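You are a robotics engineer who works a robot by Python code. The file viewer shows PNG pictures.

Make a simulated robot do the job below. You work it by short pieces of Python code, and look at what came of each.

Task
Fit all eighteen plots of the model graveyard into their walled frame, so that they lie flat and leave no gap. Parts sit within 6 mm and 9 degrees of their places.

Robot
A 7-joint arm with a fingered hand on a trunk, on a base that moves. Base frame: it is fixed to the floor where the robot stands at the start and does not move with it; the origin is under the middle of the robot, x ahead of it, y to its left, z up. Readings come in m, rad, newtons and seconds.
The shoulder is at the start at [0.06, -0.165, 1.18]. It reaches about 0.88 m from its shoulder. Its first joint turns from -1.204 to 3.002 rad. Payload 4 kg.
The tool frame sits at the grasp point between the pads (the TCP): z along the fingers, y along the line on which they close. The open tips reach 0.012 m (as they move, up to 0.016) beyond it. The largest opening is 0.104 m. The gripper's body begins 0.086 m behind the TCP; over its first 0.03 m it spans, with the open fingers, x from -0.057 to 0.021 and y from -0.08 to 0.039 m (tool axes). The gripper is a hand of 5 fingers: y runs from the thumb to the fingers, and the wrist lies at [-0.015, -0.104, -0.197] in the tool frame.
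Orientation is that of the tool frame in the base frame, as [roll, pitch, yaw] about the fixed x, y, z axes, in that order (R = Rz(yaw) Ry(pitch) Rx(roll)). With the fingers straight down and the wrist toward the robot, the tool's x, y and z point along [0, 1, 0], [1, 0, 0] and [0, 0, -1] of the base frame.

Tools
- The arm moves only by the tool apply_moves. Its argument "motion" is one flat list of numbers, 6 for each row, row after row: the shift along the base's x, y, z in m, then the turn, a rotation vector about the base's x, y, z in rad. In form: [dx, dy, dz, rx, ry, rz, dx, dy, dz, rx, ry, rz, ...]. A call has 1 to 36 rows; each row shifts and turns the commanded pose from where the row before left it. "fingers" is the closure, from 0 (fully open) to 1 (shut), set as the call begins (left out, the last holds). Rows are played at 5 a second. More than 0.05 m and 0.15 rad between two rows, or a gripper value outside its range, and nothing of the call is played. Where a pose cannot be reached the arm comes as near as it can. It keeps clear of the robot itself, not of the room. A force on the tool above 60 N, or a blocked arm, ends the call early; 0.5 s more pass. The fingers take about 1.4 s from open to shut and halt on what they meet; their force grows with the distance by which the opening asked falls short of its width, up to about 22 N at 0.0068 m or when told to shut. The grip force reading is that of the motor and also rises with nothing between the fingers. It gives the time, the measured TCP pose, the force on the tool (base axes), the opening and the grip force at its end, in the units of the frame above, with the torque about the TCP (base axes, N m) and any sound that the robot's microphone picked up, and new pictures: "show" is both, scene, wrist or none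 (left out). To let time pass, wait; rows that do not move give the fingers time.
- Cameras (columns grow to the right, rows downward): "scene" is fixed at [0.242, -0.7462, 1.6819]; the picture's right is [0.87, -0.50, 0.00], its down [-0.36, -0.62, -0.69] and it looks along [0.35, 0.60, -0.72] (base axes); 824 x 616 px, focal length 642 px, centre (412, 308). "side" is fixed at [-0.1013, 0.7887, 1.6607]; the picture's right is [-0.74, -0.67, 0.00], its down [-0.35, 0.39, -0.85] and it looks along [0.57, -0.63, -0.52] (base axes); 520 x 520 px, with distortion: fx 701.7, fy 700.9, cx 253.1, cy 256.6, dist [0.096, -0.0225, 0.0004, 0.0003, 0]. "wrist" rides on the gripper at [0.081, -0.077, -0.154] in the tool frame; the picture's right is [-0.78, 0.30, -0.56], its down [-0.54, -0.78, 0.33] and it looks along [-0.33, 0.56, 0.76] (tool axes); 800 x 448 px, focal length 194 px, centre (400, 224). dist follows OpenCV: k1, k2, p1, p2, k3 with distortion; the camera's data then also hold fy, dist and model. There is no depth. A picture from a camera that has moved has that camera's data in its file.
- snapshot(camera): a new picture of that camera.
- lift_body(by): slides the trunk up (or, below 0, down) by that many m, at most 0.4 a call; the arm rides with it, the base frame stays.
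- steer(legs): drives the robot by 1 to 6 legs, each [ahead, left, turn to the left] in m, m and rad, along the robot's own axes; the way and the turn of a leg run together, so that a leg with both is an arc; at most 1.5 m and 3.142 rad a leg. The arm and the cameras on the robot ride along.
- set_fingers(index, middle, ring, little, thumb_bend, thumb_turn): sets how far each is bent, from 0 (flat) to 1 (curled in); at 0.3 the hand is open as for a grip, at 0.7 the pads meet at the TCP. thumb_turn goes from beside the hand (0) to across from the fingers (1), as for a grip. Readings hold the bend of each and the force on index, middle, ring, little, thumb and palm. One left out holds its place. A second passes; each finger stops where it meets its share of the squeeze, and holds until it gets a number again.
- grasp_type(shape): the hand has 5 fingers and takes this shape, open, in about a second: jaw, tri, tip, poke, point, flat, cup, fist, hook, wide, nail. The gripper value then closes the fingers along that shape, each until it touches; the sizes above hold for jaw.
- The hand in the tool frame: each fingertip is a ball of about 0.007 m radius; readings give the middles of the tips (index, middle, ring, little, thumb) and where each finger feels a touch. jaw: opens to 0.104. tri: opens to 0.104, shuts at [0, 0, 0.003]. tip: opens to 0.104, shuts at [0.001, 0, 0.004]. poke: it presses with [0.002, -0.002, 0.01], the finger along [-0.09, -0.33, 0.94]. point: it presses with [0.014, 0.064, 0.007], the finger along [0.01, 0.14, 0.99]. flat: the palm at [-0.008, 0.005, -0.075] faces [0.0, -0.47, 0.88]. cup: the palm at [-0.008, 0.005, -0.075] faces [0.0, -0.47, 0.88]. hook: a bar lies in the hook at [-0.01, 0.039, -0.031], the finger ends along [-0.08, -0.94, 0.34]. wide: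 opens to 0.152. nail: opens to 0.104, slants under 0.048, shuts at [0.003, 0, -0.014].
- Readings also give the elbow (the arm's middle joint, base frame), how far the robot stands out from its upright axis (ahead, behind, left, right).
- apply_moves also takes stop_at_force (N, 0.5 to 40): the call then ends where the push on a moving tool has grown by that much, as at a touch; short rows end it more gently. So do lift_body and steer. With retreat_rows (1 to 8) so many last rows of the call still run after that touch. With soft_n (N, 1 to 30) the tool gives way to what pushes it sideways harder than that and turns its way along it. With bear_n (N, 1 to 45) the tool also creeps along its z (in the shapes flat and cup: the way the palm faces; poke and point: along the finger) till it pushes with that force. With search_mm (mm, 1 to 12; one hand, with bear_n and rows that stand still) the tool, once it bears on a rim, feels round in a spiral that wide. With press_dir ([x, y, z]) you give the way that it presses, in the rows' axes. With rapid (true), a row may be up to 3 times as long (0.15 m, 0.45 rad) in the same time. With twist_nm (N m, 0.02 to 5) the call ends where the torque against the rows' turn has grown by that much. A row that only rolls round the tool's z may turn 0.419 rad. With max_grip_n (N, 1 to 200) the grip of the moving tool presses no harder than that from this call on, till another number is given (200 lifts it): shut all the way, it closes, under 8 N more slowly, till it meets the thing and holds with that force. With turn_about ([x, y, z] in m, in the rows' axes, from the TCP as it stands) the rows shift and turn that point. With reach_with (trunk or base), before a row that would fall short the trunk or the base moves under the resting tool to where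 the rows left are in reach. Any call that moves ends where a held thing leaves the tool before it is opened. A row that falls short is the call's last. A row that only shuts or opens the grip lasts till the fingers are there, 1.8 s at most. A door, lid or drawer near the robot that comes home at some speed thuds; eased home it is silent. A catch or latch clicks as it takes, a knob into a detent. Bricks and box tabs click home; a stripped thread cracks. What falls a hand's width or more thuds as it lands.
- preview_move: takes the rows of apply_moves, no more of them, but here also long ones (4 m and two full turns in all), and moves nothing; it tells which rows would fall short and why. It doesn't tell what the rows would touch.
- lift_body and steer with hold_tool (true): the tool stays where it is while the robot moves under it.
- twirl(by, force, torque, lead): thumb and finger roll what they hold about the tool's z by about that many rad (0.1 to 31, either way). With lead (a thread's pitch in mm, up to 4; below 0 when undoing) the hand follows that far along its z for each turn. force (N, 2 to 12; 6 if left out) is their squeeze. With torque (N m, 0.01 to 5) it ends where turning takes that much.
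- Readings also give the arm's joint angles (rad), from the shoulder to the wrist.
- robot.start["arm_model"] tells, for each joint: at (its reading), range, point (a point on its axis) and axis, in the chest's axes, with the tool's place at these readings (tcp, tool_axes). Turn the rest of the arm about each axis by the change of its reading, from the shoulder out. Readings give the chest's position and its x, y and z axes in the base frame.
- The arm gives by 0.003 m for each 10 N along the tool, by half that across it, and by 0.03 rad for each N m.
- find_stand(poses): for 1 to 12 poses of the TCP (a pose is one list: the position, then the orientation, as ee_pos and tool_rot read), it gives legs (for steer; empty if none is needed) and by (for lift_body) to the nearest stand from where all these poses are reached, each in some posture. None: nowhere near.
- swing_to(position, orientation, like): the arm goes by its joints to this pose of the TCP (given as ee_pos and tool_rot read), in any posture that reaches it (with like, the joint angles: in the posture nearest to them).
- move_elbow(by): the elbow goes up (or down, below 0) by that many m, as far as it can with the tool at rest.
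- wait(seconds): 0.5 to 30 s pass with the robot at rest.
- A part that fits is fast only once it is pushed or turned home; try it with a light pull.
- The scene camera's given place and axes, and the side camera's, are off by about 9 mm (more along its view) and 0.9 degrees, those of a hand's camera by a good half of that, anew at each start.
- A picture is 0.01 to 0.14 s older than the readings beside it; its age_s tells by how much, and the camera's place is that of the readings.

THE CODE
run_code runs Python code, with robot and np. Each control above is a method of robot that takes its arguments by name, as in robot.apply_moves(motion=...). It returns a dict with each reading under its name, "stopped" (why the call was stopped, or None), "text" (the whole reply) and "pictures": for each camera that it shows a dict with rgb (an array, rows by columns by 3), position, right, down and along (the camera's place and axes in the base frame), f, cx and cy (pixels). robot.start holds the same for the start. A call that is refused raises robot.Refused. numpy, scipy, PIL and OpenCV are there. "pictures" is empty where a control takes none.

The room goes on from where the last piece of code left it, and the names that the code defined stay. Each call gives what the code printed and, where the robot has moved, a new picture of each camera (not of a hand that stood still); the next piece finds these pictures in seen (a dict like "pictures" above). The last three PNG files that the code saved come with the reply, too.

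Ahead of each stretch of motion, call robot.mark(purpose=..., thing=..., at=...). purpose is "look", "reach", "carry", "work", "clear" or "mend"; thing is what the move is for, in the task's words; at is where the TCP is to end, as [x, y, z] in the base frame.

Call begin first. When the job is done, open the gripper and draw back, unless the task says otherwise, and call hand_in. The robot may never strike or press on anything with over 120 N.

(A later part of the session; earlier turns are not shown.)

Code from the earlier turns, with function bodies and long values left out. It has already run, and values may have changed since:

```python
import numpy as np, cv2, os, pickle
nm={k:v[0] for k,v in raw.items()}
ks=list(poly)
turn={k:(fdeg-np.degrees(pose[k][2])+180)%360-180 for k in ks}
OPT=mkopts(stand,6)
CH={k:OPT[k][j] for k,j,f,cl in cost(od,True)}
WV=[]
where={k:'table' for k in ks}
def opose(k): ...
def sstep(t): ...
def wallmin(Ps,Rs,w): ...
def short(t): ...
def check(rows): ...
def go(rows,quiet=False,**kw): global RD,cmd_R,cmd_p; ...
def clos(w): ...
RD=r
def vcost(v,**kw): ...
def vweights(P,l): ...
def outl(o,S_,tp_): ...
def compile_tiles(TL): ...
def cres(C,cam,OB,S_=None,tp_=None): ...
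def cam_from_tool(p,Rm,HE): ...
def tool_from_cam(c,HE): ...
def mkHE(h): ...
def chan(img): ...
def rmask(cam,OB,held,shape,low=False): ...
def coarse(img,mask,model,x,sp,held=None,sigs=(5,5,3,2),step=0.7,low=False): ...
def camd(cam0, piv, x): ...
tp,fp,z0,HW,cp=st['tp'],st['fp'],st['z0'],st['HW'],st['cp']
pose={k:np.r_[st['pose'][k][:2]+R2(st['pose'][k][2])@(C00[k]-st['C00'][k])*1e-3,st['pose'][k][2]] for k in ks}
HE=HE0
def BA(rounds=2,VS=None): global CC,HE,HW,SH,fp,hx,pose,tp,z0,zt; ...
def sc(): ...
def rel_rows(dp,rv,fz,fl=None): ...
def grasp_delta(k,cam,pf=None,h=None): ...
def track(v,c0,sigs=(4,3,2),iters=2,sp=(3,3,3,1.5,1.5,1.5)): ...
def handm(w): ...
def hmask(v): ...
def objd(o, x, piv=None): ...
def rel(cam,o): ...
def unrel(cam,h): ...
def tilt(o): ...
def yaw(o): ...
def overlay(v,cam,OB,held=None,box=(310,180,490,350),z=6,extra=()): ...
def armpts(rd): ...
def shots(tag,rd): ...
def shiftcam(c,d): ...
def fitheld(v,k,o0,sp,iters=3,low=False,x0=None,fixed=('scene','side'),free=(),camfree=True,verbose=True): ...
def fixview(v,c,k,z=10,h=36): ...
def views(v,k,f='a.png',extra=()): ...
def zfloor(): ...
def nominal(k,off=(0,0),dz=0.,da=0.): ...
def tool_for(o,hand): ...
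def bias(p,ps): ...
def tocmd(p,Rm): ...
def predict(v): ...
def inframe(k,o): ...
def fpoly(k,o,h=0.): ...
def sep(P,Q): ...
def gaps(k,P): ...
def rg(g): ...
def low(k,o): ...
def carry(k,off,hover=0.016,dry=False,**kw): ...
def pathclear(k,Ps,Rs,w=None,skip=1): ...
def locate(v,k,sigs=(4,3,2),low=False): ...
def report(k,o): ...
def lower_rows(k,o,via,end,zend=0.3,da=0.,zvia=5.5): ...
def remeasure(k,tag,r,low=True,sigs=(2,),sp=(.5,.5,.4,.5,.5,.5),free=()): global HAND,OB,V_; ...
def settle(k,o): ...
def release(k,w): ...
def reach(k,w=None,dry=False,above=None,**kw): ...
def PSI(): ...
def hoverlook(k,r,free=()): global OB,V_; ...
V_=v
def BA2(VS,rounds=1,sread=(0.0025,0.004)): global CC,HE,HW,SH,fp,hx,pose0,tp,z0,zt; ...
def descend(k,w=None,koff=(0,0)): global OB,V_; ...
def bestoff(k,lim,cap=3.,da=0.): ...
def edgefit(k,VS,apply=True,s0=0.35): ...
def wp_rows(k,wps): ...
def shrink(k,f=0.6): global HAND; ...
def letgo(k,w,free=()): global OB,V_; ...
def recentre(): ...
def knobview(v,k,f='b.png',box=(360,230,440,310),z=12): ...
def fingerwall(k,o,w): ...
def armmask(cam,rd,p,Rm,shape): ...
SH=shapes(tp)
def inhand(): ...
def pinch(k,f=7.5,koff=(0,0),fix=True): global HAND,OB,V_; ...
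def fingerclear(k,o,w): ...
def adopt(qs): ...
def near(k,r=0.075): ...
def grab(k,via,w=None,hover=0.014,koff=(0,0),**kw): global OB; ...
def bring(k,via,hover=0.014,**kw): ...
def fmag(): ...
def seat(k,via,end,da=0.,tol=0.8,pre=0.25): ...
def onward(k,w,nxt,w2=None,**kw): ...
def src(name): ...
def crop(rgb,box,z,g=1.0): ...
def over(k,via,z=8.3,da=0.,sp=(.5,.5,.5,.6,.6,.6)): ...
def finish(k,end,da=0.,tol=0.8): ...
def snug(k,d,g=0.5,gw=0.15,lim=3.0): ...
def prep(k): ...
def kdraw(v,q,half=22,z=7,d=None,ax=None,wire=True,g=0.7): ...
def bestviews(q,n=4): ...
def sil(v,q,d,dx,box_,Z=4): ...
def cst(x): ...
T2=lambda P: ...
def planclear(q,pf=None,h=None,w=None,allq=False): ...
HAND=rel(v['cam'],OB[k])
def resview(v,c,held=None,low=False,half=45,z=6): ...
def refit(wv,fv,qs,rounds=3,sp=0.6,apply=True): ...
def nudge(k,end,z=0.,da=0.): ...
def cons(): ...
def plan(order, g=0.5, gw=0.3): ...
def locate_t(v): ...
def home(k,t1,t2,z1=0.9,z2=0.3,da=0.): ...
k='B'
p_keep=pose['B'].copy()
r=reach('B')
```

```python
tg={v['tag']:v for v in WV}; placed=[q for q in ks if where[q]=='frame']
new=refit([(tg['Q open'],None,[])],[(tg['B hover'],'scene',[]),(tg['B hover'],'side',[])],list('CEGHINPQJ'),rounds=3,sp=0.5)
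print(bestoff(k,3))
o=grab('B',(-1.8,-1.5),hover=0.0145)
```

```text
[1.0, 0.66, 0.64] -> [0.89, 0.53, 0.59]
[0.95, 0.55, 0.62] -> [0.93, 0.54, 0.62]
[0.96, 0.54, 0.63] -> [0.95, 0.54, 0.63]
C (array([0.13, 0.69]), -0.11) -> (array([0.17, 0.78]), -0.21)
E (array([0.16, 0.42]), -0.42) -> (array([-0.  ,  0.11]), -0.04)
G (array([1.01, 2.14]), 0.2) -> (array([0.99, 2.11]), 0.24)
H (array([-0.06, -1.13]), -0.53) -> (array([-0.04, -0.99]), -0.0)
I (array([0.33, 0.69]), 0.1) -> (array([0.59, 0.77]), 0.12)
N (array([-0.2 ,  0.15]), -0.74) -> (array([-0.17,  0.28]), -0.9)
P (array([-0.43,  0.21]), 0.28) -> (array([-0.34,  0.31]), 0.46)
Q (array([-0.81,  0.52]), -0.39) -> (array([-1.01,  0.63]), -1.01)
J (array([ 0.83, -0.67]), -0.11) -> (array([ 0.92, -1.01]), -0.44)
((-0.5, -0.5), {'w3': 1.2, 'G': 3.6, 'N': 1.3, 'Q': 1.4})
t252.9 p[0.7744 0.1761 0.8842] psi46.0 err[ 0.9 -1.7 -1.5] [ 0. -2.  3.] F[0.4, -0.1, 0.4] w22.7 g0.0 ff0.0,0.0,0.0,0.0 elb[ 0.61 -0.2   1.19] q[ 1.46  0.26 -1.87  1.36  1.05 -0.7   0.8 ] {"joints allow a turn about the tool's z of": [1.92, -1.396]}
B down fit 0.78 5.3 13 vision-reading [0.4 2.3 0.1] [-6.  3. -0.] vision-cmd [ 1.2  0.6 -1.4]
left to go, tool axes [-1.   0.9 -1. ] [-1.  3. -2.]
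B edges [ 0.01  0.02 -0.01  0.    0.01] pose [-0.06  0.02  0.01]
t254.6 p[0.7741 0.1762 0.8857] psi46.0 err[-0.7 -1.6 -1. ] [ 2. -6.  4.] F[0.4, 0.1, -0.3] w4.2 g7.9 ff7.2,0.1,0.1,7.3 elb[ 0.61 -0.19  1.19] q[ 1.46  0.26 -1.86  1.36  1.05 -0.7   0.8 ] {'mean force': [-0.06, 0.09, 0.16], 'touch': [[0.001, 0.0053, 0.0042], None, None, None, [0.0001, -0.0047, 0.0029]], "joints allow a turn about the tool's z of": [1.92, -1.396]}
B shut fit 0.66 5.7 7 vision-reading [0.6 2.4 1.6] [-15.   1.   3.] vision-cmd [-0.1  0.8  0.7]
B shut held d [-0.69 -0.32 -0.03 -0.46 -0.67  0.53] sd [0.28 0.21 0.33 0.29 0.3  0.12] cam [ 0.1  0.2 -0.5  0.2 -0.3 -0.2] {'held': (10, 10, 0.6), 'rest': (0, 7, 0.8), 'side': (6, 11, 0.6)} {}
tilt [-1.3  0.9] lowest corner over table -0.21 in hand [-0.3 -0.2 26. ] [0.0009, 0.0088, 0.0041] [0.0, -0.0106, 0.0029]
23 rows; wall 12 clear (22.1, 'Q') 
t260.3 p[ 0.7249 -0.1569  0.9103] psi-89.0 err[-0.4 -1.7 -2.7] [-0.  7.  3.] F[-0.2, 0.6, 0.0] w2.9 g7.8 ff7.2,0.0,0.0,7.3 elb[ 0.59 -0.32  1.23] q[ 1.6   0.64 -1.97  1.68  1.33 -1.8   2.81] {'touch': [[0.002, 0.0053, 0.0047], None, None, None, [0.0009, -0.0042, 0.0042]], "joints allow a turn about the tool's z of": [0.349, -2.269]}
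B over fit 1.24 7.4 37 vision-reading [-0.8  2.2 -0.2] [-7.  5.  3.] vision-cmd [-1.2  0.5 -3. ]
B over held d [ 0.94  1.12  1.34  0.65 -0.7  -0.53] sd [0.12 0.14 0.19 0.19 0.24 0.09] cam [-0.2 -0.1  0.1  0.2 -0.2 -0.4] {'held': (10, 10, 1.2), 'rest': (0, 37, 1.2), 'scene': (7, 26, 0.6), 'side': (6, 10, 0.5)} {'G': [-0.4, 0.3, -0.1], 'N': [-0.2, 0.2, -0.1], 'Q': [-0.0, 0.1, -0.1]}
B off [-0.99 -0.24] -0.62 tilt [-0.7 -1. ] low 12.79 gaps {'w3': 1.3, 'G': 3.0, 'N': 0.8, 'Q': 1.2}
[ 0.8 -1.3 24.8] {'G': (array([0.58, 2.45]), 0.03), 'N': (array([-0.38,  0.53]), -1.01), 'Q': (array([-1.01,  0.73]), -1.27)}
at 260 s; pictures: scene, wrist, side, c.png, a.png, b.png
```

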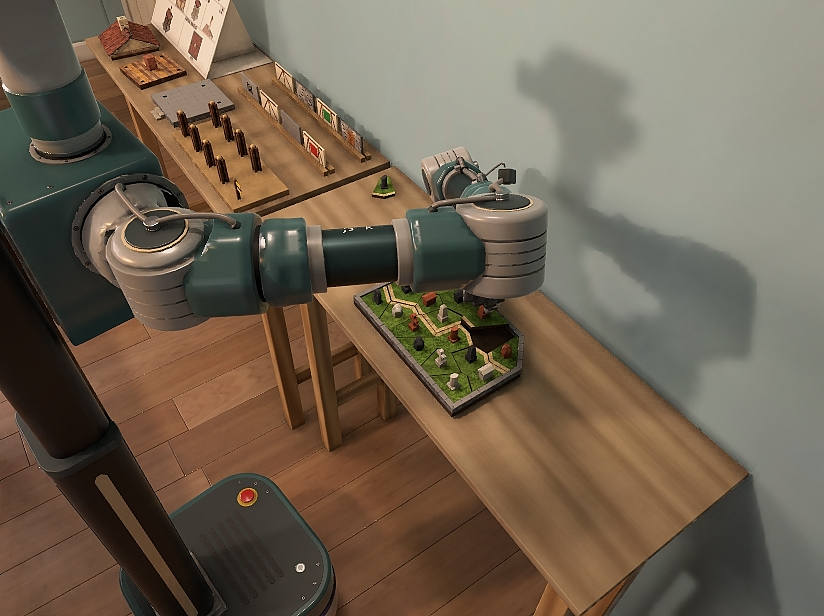

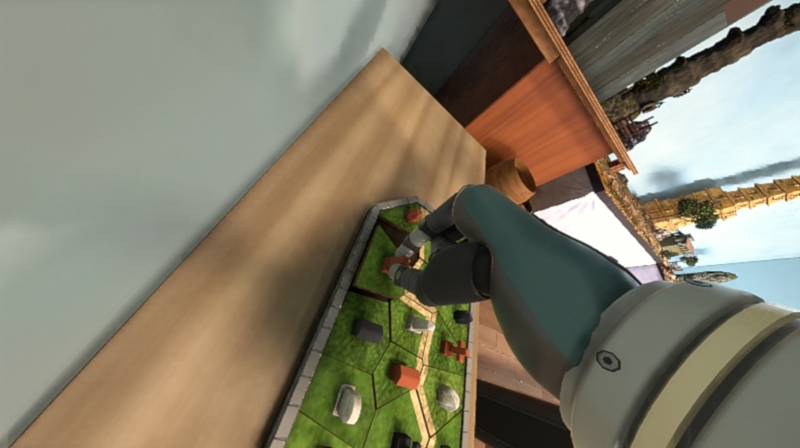

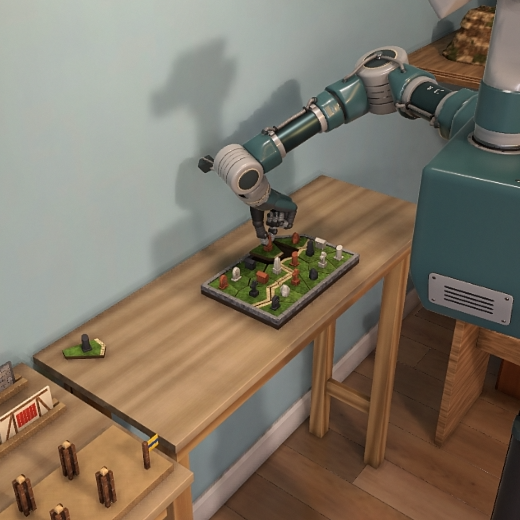

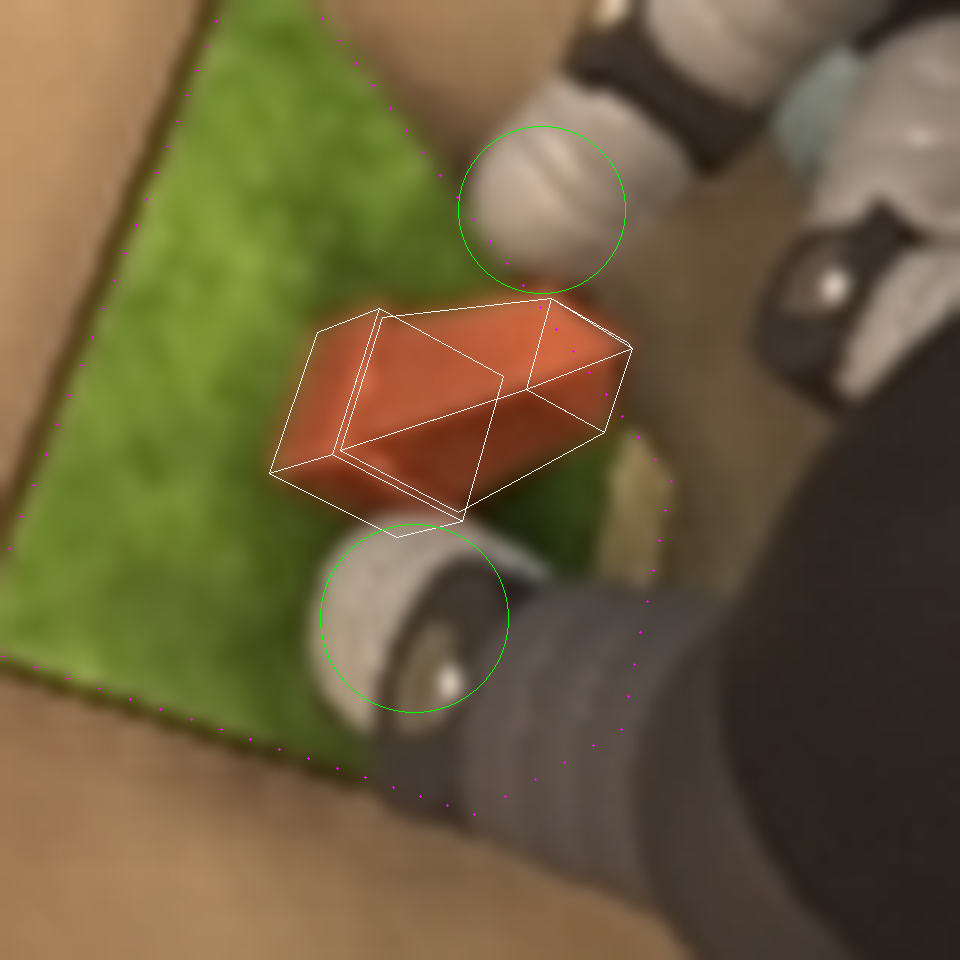

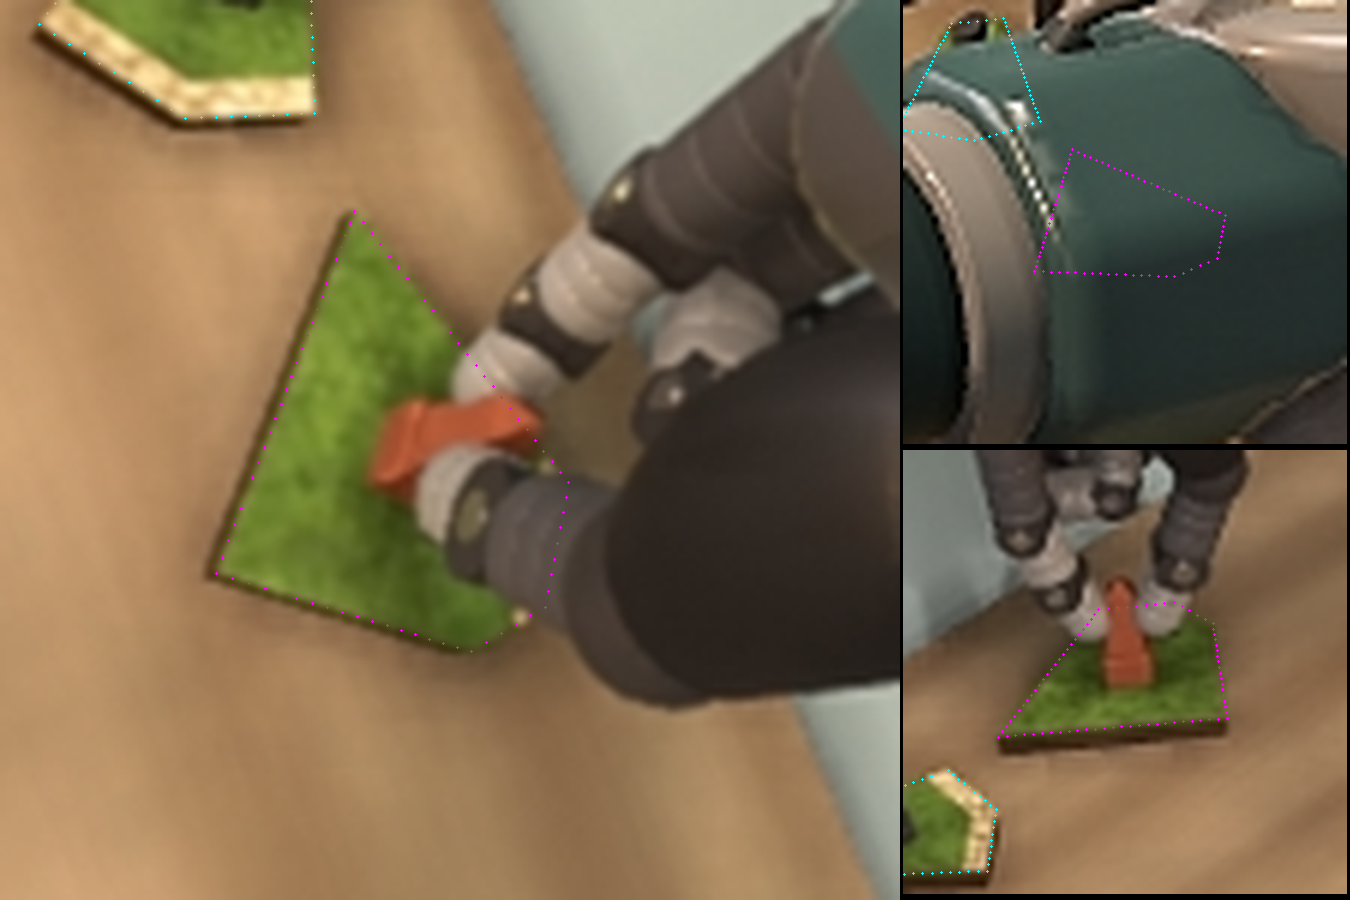

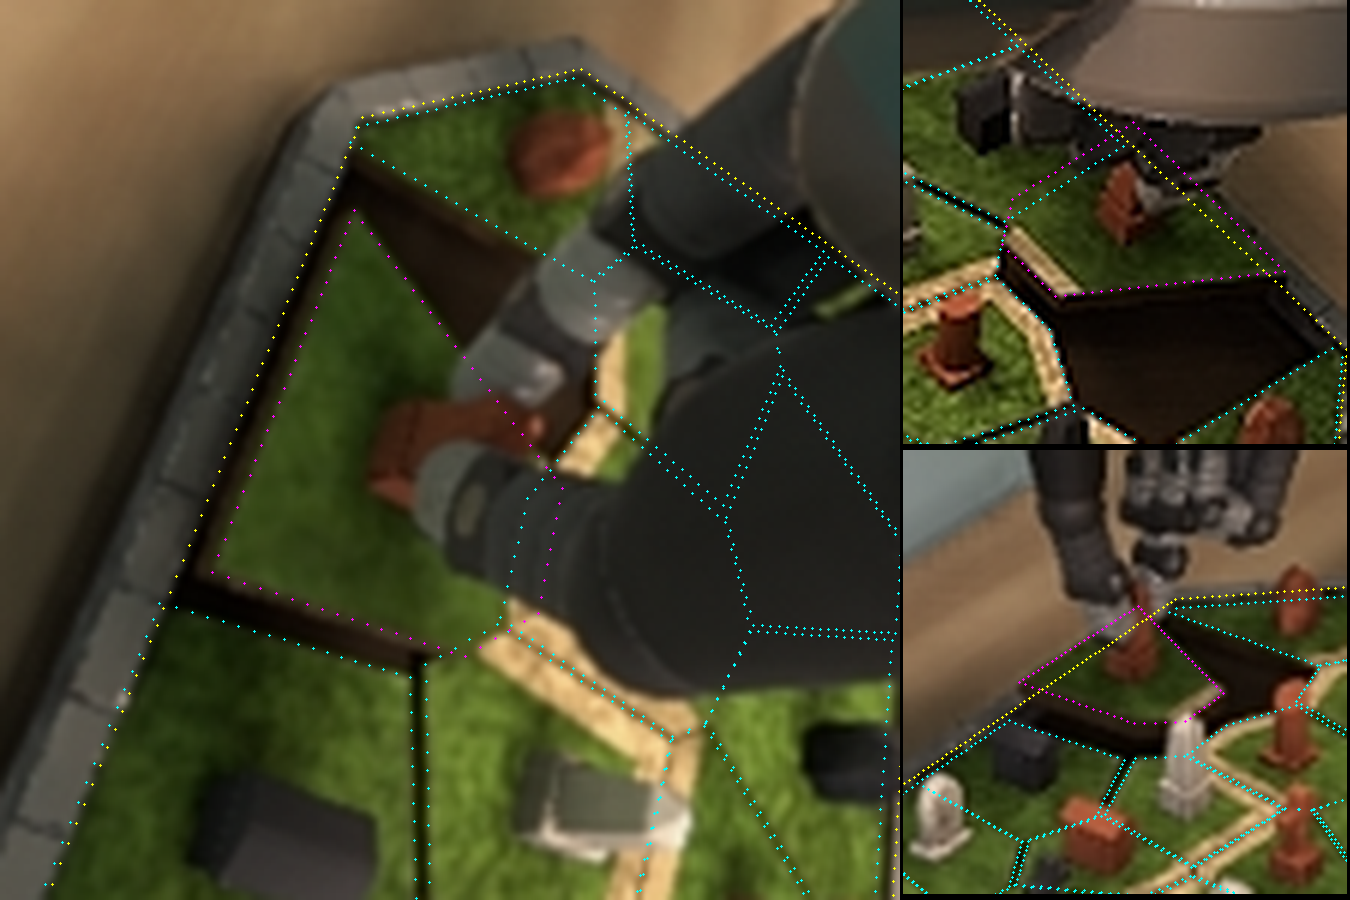

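```python
print(rg(gaps(k,SH[k]+[-0.5,-2.0])),fingerclear(k,nominal(k,(0.8,2)),18))
o=over('B',(-0.5,-2.0),z=8.4)
```

```text
{'w3': 1.2, 'G': 5.5, 'N': 2.7, 'Q': 1.3} {'G': 24.3, 'N': 43.4, 'Q': 35.5}
t261.3 p[ 0.7269 -0.157   0.9064] psi-88.3 err[ 0.7 -0.4 -1.7] [4. 6. 6.] F[0.7, 0.9, -1.1] w2.9 g7.7 ff7.0,0.0,0.0,7.3 elb[ 0.59 -0.32  1.23] q[ 1.59  0.64 -1.98  1.67  1.32 -1.79  2.79] {'touch': [[0.0009, 0.0046, 0.0046], None, None, None, [0.0005, -0.004, 0.004]], "joints allow a turn about the tool's z of": [0.349, -2.269]}
B above fit 1.12 7.3 41 vision-reading [-1.4  0.8 -1. ] [-6.  3.  2.] vision-cmd [-0.6  0.5 -2.7]
B above held d [ 0.41  0.06  0.8   0.71 -0.5   0.06] sd [0.11 0.13 0.19 0.19 0.23 0.09] cam [-0.1 -0.1  0.1  0.1 -0.2 -0.2] {'held': (10, 10, 1.2), 'rest': (0, 41, 1.1), 'scene': (6, 24, 0.6), 'side': (6, 9, 0.6)} {'G': [-0.1, -0.1, -0.0], 'N': [-0.1, 0.0, -0.1], 'Q': [0.0, 0.1, -0.4]}
B off [ 0.67 -1.91] 0.26 tilt [-1.  -1.6] low 8.43 gaps {'w3': -0.3, 'G': 5.3, 'N': 3.4, 'Q': 2.6}
{'G': (array([0.5, 2.4]), -0.01), 'N': (array([-0.43,  0.55]), -1.18), 'Q': (array([-0.96,  0.8 ]), -2.06)}
at 261 s; pictures: scene, wrist, side, a.png
```

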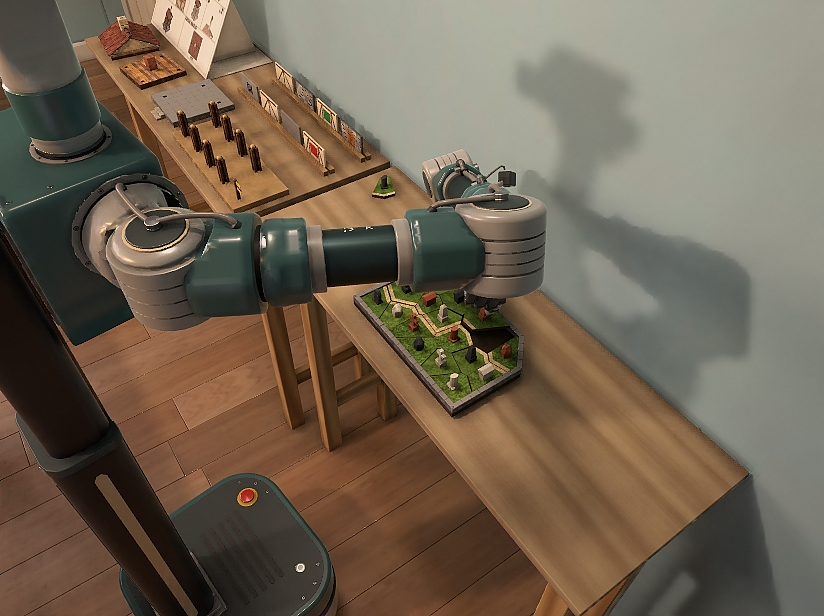

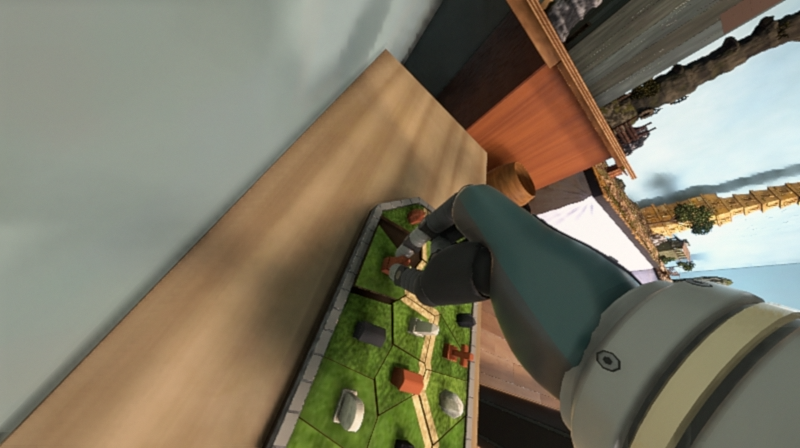

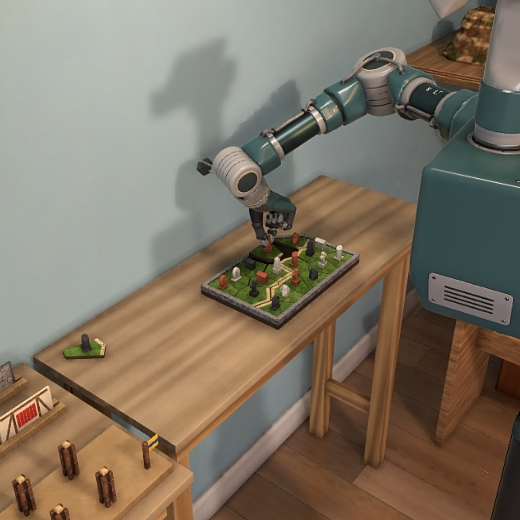

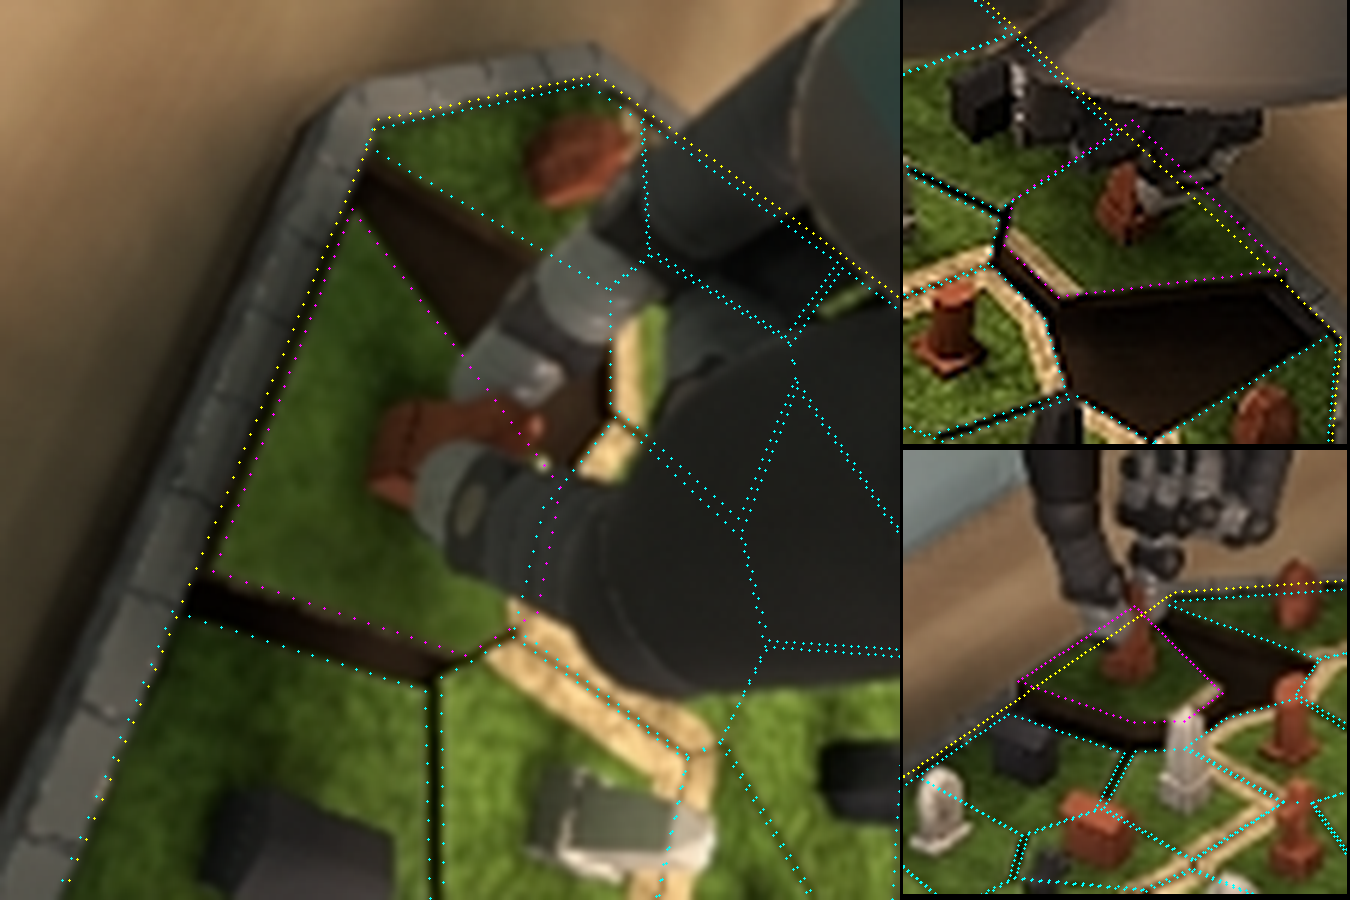

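```python
nr=near(k); shrink(k,0.8)
r=go(wp_rows(k,[((-0.5,-1.8),8.6),((-0.5,-1.6),6.5),((-0.3,-1.0),3.8),((0.0,0.2),1.6)]),stop_at_force=5); o=remeasure(k,'low',r,free=nr); adopt(nr); views(V_,k); print(fmag())
```

```text
t262.6 p[ 0.7278 -0.1545  0.9002] psi-88.8 err[ 2.1 -0.5 -0.1] [3. 5. 2.] F[0.4, 0.7, -0.6] w2.9 g7.6 ff7.2,0.0,0.0,7.3 elb[ 0.59 -0.31  1.22] q[ 1.57  0.61 -1.98  1.63  1.33 -1.8   2.79] {'touch': [[0.0013, 0.0045, 0.0057], None, None, None, [0.0008, -0.0042, 0.0036]], "joints allow a turn about the tool's z of": [0.349, -2.269]}
B low fit 1.2 7.1 39 vision-reading [-1.7  0.3 -1.4] [-6.  3.  3.] vision-cmd [ 0.5 -0.2 -1.6]
B low held d [ 0.3  -0.26  0.07  0.41 -0.17  0.13] sd [0.2  0.14 0.23 0.25 0.26 0.15] cam [-0.1 -0.  -0.1  0.   0.  -0.1] {'held': (10, 10, 0.8), 'rest': (0, 38, 1.2), 'scene': (8, 25, 0.8), 'side': (4, 8, 0.5)} {'G': [0.0, 0.0, 0.1], 'N': [-0.0, 0.1, 0.1], 'Q': [-0.0, -0.1, -0.1]}
B off [ 1.42 -0.75] 0.11 tilt [-0.3 -0.7] low 2.36 gaps {'w3': -0.8, 'G': 4.3, 'N': 3.1, 'Q': 3.0}
1.004987562112089
at 263 s; pictures: scene, wrist, side, a.png
```

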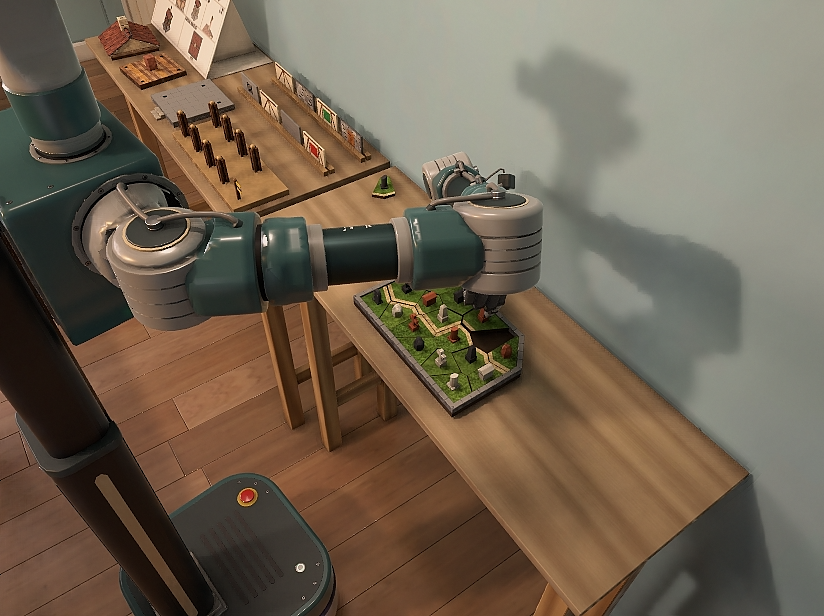

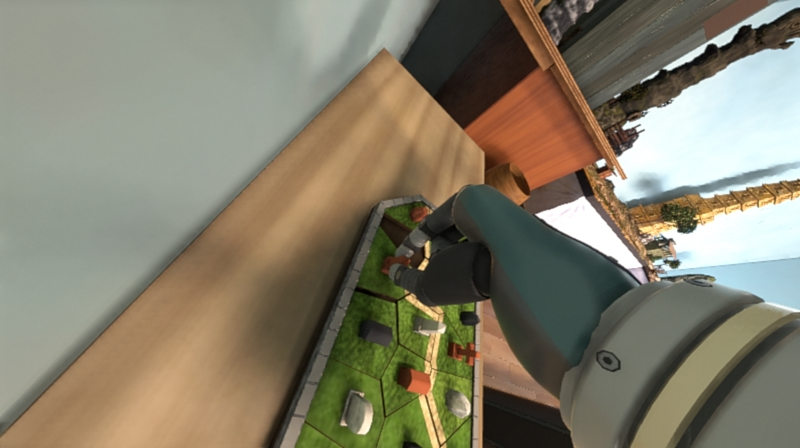

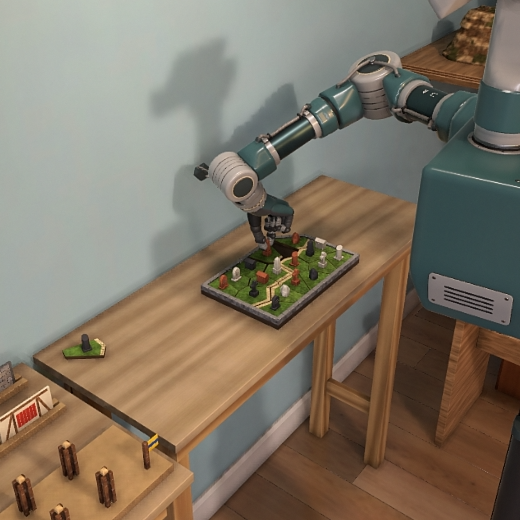

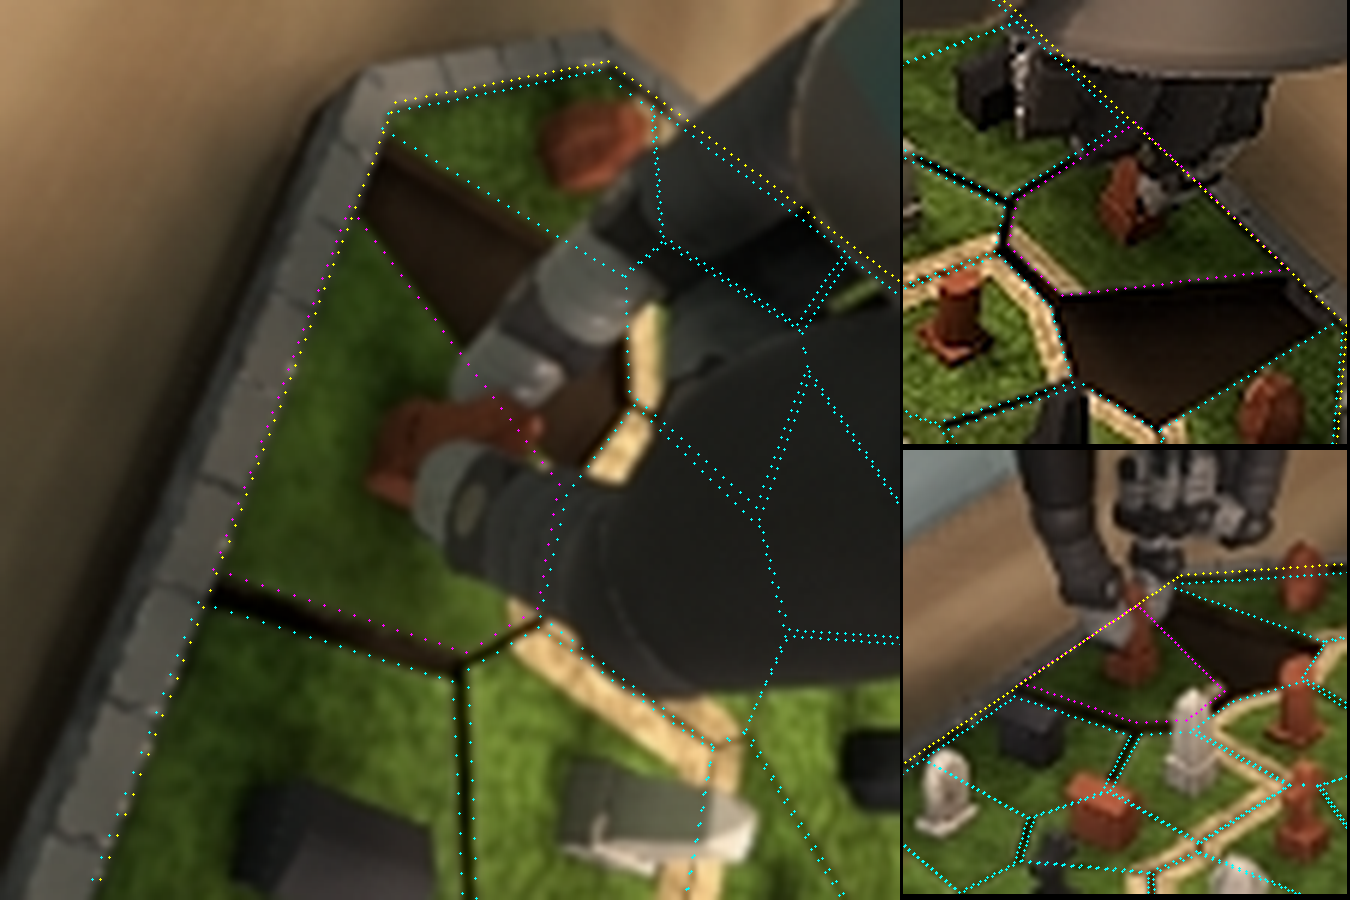

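```python
print(rg(gaps(k,SH[k]+[1.0,2.3]))); print(finish('B',(1.0,2.3)))
```

```text
{'w3': -0.3, 'G': 1.3, 'N': 0.8, 'Q': 2.7}
t263.3 p[ 0.7266 -0.1515  0.8974] psi-88.9 err[ 1.5 -0.6 -0.2] [1. 7. 2.] F[1.4, -0.3, 1.7] w2.9 g7.2 ff8.0,0.1,0.1,7.5 elb[ 0.59 -0.31  1.22] q[ 1.57  0.6  -1.98  1.62  1.33 -1.81  2.79] {'touch': [[0.0009, 0.0051, 0.0048], None, None, None, [0.001, -0.004, 0.0038]], "joints allow a turn about the tool's z of": [0.349, -2.269]}
B set fit 1.12 7.1 40 vision-reading [-2.   0.3 -0.9] [-6.  2.  3.] vision-cmd [-0.4 -0.3 -1.2]
B set held d [ 0.27 -0.14 -0.1   0.21 -0.19 -0.22] sd [0.18 0.12 0.19 0.21 0.24 0.13] cam [-0.1  0.   0.  -0.1 -0.  -0.1] {'held': (10, 10, 0.8), 'rest': (0, 40, 1.2), 'scene': (8, 25, 0.6), 'side': (2, 5, 0.5)} {'G': [-0.1, 0.0, 0.0], 'N': [-0.0, -0.1, 0.0], 'Q': [0.1, -0.0, -0.0]}
B off [0.46 2.05] -0.38 tilt [-0.3 -0.3] low 0.12 gaps {'w3': 0.0, 'G': 1.3, 'N': 0.6, 'Q': 2.2}
True
at 263 s; pictures: scene, wrist, side, a.png
```

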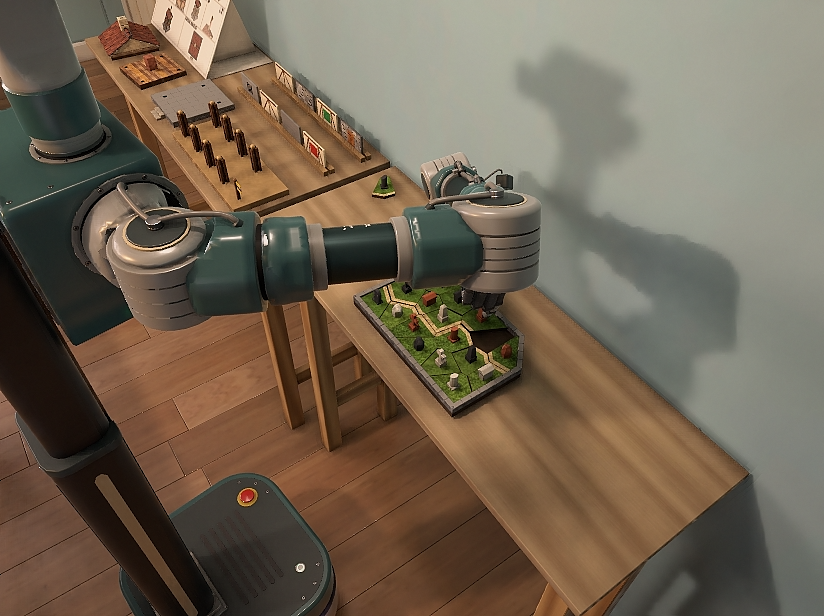

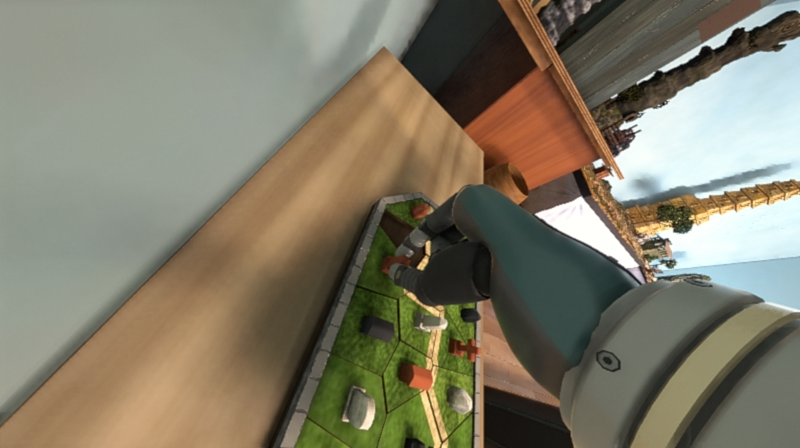

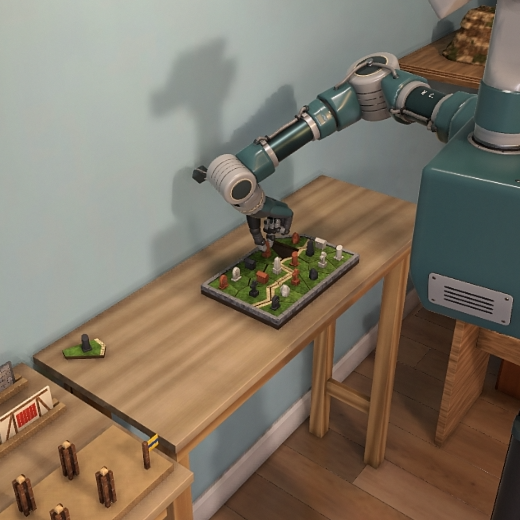

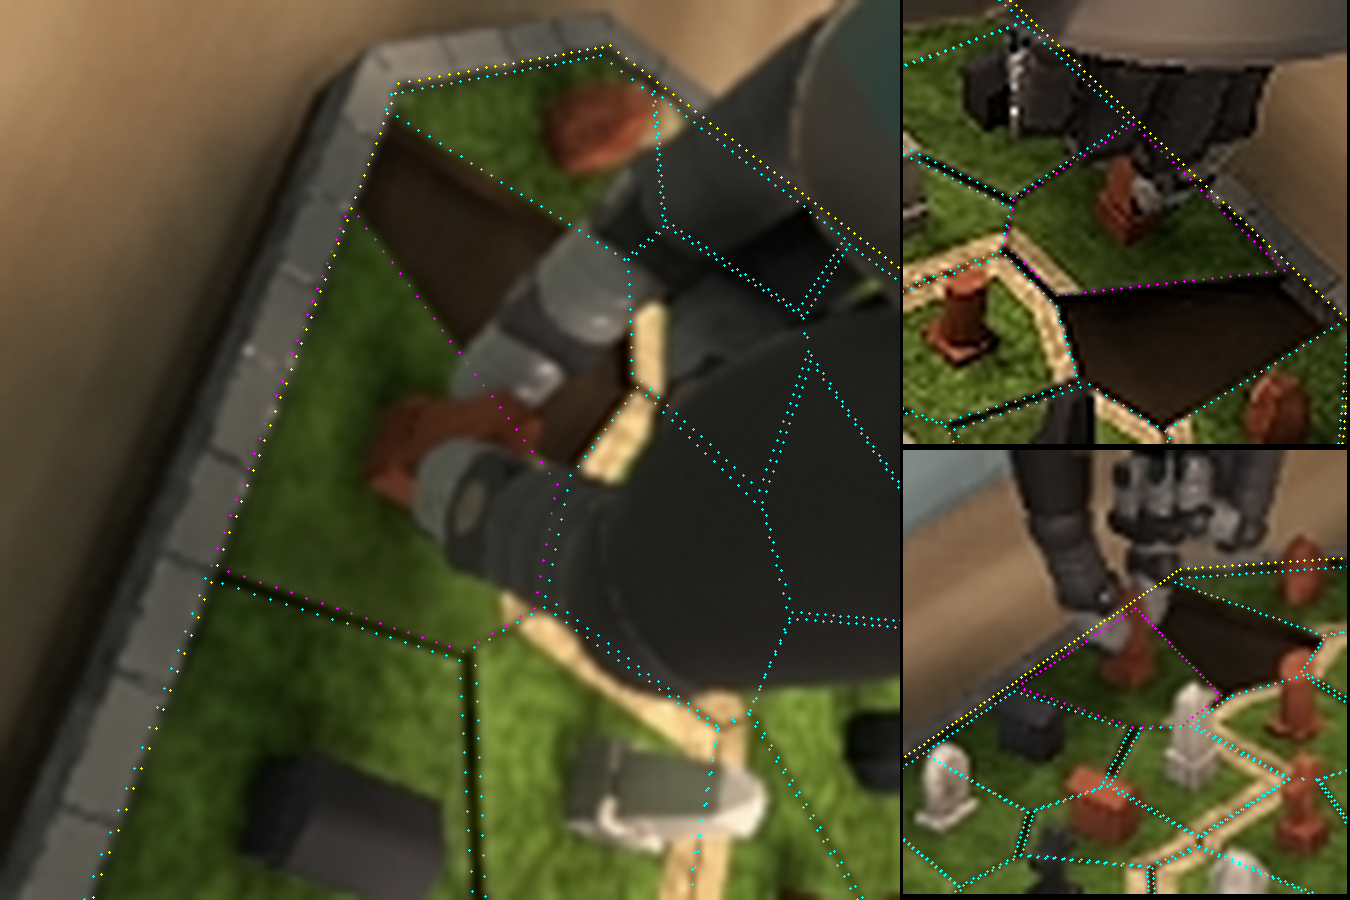

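```python
letgo('B',20,near('B')); k='A'
CH['A']['pf']=-50; CH['A']['pick']=21; turn['A']=np.degrees(fp[2])-50-21; print(planclear('A'))
if max(RD['finger forces'])<1:
    r=reach('A',w=24)
    if r: hoverlook('A',r); prep('A'); print('wall now',wallmin([tool_from_cam(V_['cam'],HE)[0]],[tool_from_cam(V_['cam'],HE)[1]],24))
```

```text
t264.8 p[ 0.7261 -0.1513  0.8972] psi-88.7 err[ 1.  -0.4 -0.4] [1. 8. 4.] F[-0.5, 1.0, -0.5] w20.6 g0.1 ff0.1,0.0,0.0,0.0 elb[ 0.59 -0.31  1.22] q[ 1.57  0.6  -1.98  1.62  1.33 -1.81  2.79] {'mean force': [0.36, -0.2, 0.66], "joints allow a turn about the tool's z of": [0.349, -2.269]}
B open fit 1.14 7.0 49 vision-reading [-1.9  0.5 -1.7] [-6.  3.  2.] vision-cmd [-0.9  0.1 -2.1]
B open held d [0. 0. 0. 0. 0. 0.] sd [1. 1. 1. 1. 1. 1.] cam [-0.   0.  -0.1 -0.   0.  -0. ] {'rest': (0, 49, 1.2), 'scene': (0, 24, 0.6), 'side': (0, 5, 0.5)} {'B': [0.1, -0.0, -0.0], 'G': [0.0, 0.0, -0.0], 'N': [0.1, 0.1, 0.0], 'Q': [-0.1, 0.0, -0.0]}
B off [0.58 2.03] -0.48 tilt [0. 0.] low 0.0 gaps {'w3': -0.1, 'G': 1.4, 'N': 0.6, 'Q': 2.3}
G off [0.47 2.46] 0.07 tilt [0. 0.] low 0.0 gaps {'w3': 0.2, 'B': 1.4, 'K': 0.7, 'M': 0.2, 'N': 2.5}
N off [-0.38  0.64] -0.98 tilt [0. 0.] low 0.0 gaps {'B': 0.6, 'C': 0.3, 'F': 5.8, 'G': 2.5, 'K': 0.9, 'Q': 0.9}
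Q off [-1.03  0.7 ] -2.27 tilt [0. 0.] low 0.0 gaps {'B': 2.3, 'C': 0.3, 'H': 1.7, 'I': -0.7, 'N': 0.9, 'P': 0.6}
{'B': 21.2, 'E': 15.2, 'Q': 23.7}
17 rows; wall 22 clear (9.4, 'A') 
t269.4 p[0.7682 0.2718 0.9029] psi20.9 err[ 0.1 -0.8 -0.5] [-0.  1.  2.] F[0.2, -0.4, 0.7] w24.2 g0.0 ff0.1,0.0,0.0,0.0 elb[ 0.59 -0.09  1.16] q[ 1.36 -0.07 -1.68  1.08  0.81 -1.09  1.22] {"joints allow a turn about the tool's z of": [0.698, -1.396]}
A hover fit 0.68 5.8 6 vision-reading [-1.2  2.7  4. ] [-1. -1.  2.] vision-cmd [-1.2  1.9  3.6]
A hover held d [0. 0. 0. 0. 0. 0.] sd [1. 1. 1. 1. 1. 1.] cam [ 0.1 -0.1 -0.3  0.2 -0.1 -0. ] {'rest': (0, 6, 0.7)} {'A': [-0.0, 0.0, 0.0]}
to go [  1.2  -0.1 -25.4] [-7.  4. -3.]
{'pf': -50, 'pick': 21, 'w': 12.3, 'h': 18, 'pen': np.float64(0.929799496855294), 'cl': {'B': np.float64(22.572431092127196), 'E': np.float64(17.42732078023526), 'H': np.float64(33.16267996719104), 'J': np.float64(44.21372195616015), 'Q': np.float64(27.692174291113346)}, 'wc': np.float64(14.464600730435109), 'd': (np.float64(0.6121950147337989), np.float64(0.37394657231224193))}
3 ((-0.5, 1.0), {'w2': 5.5, 'w3': 1.2, 'B': 2.3, 'E': 2.2, 'H': 1.3, 'Q': 1.3})
5 ((-0.5, 1.0), {'w2': 5.5, 'w3': 1.2, 'B': 2.3, 'E': 2.2, 'H': 1.3, 'Q': 1.3})
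8 ((-0.5, 1.0), {'w2': 5.5, 'w3': 1.2, 'B': 2.3, 'E': 2.2, 'H': 1.3, 'Q': 1.3})
[[ 170.2 -220.1]
 [ 170.2 -200.9]
 [ 111.3 -172.6]
 [ 100.3 -198.1]
 [ 107.  -222.6]] [ 132.35815202 -202.65337369]
wall now 22.6117064511724
at 269 s; pictures: scene, wrist, side, b.png, a.png, c.png
```

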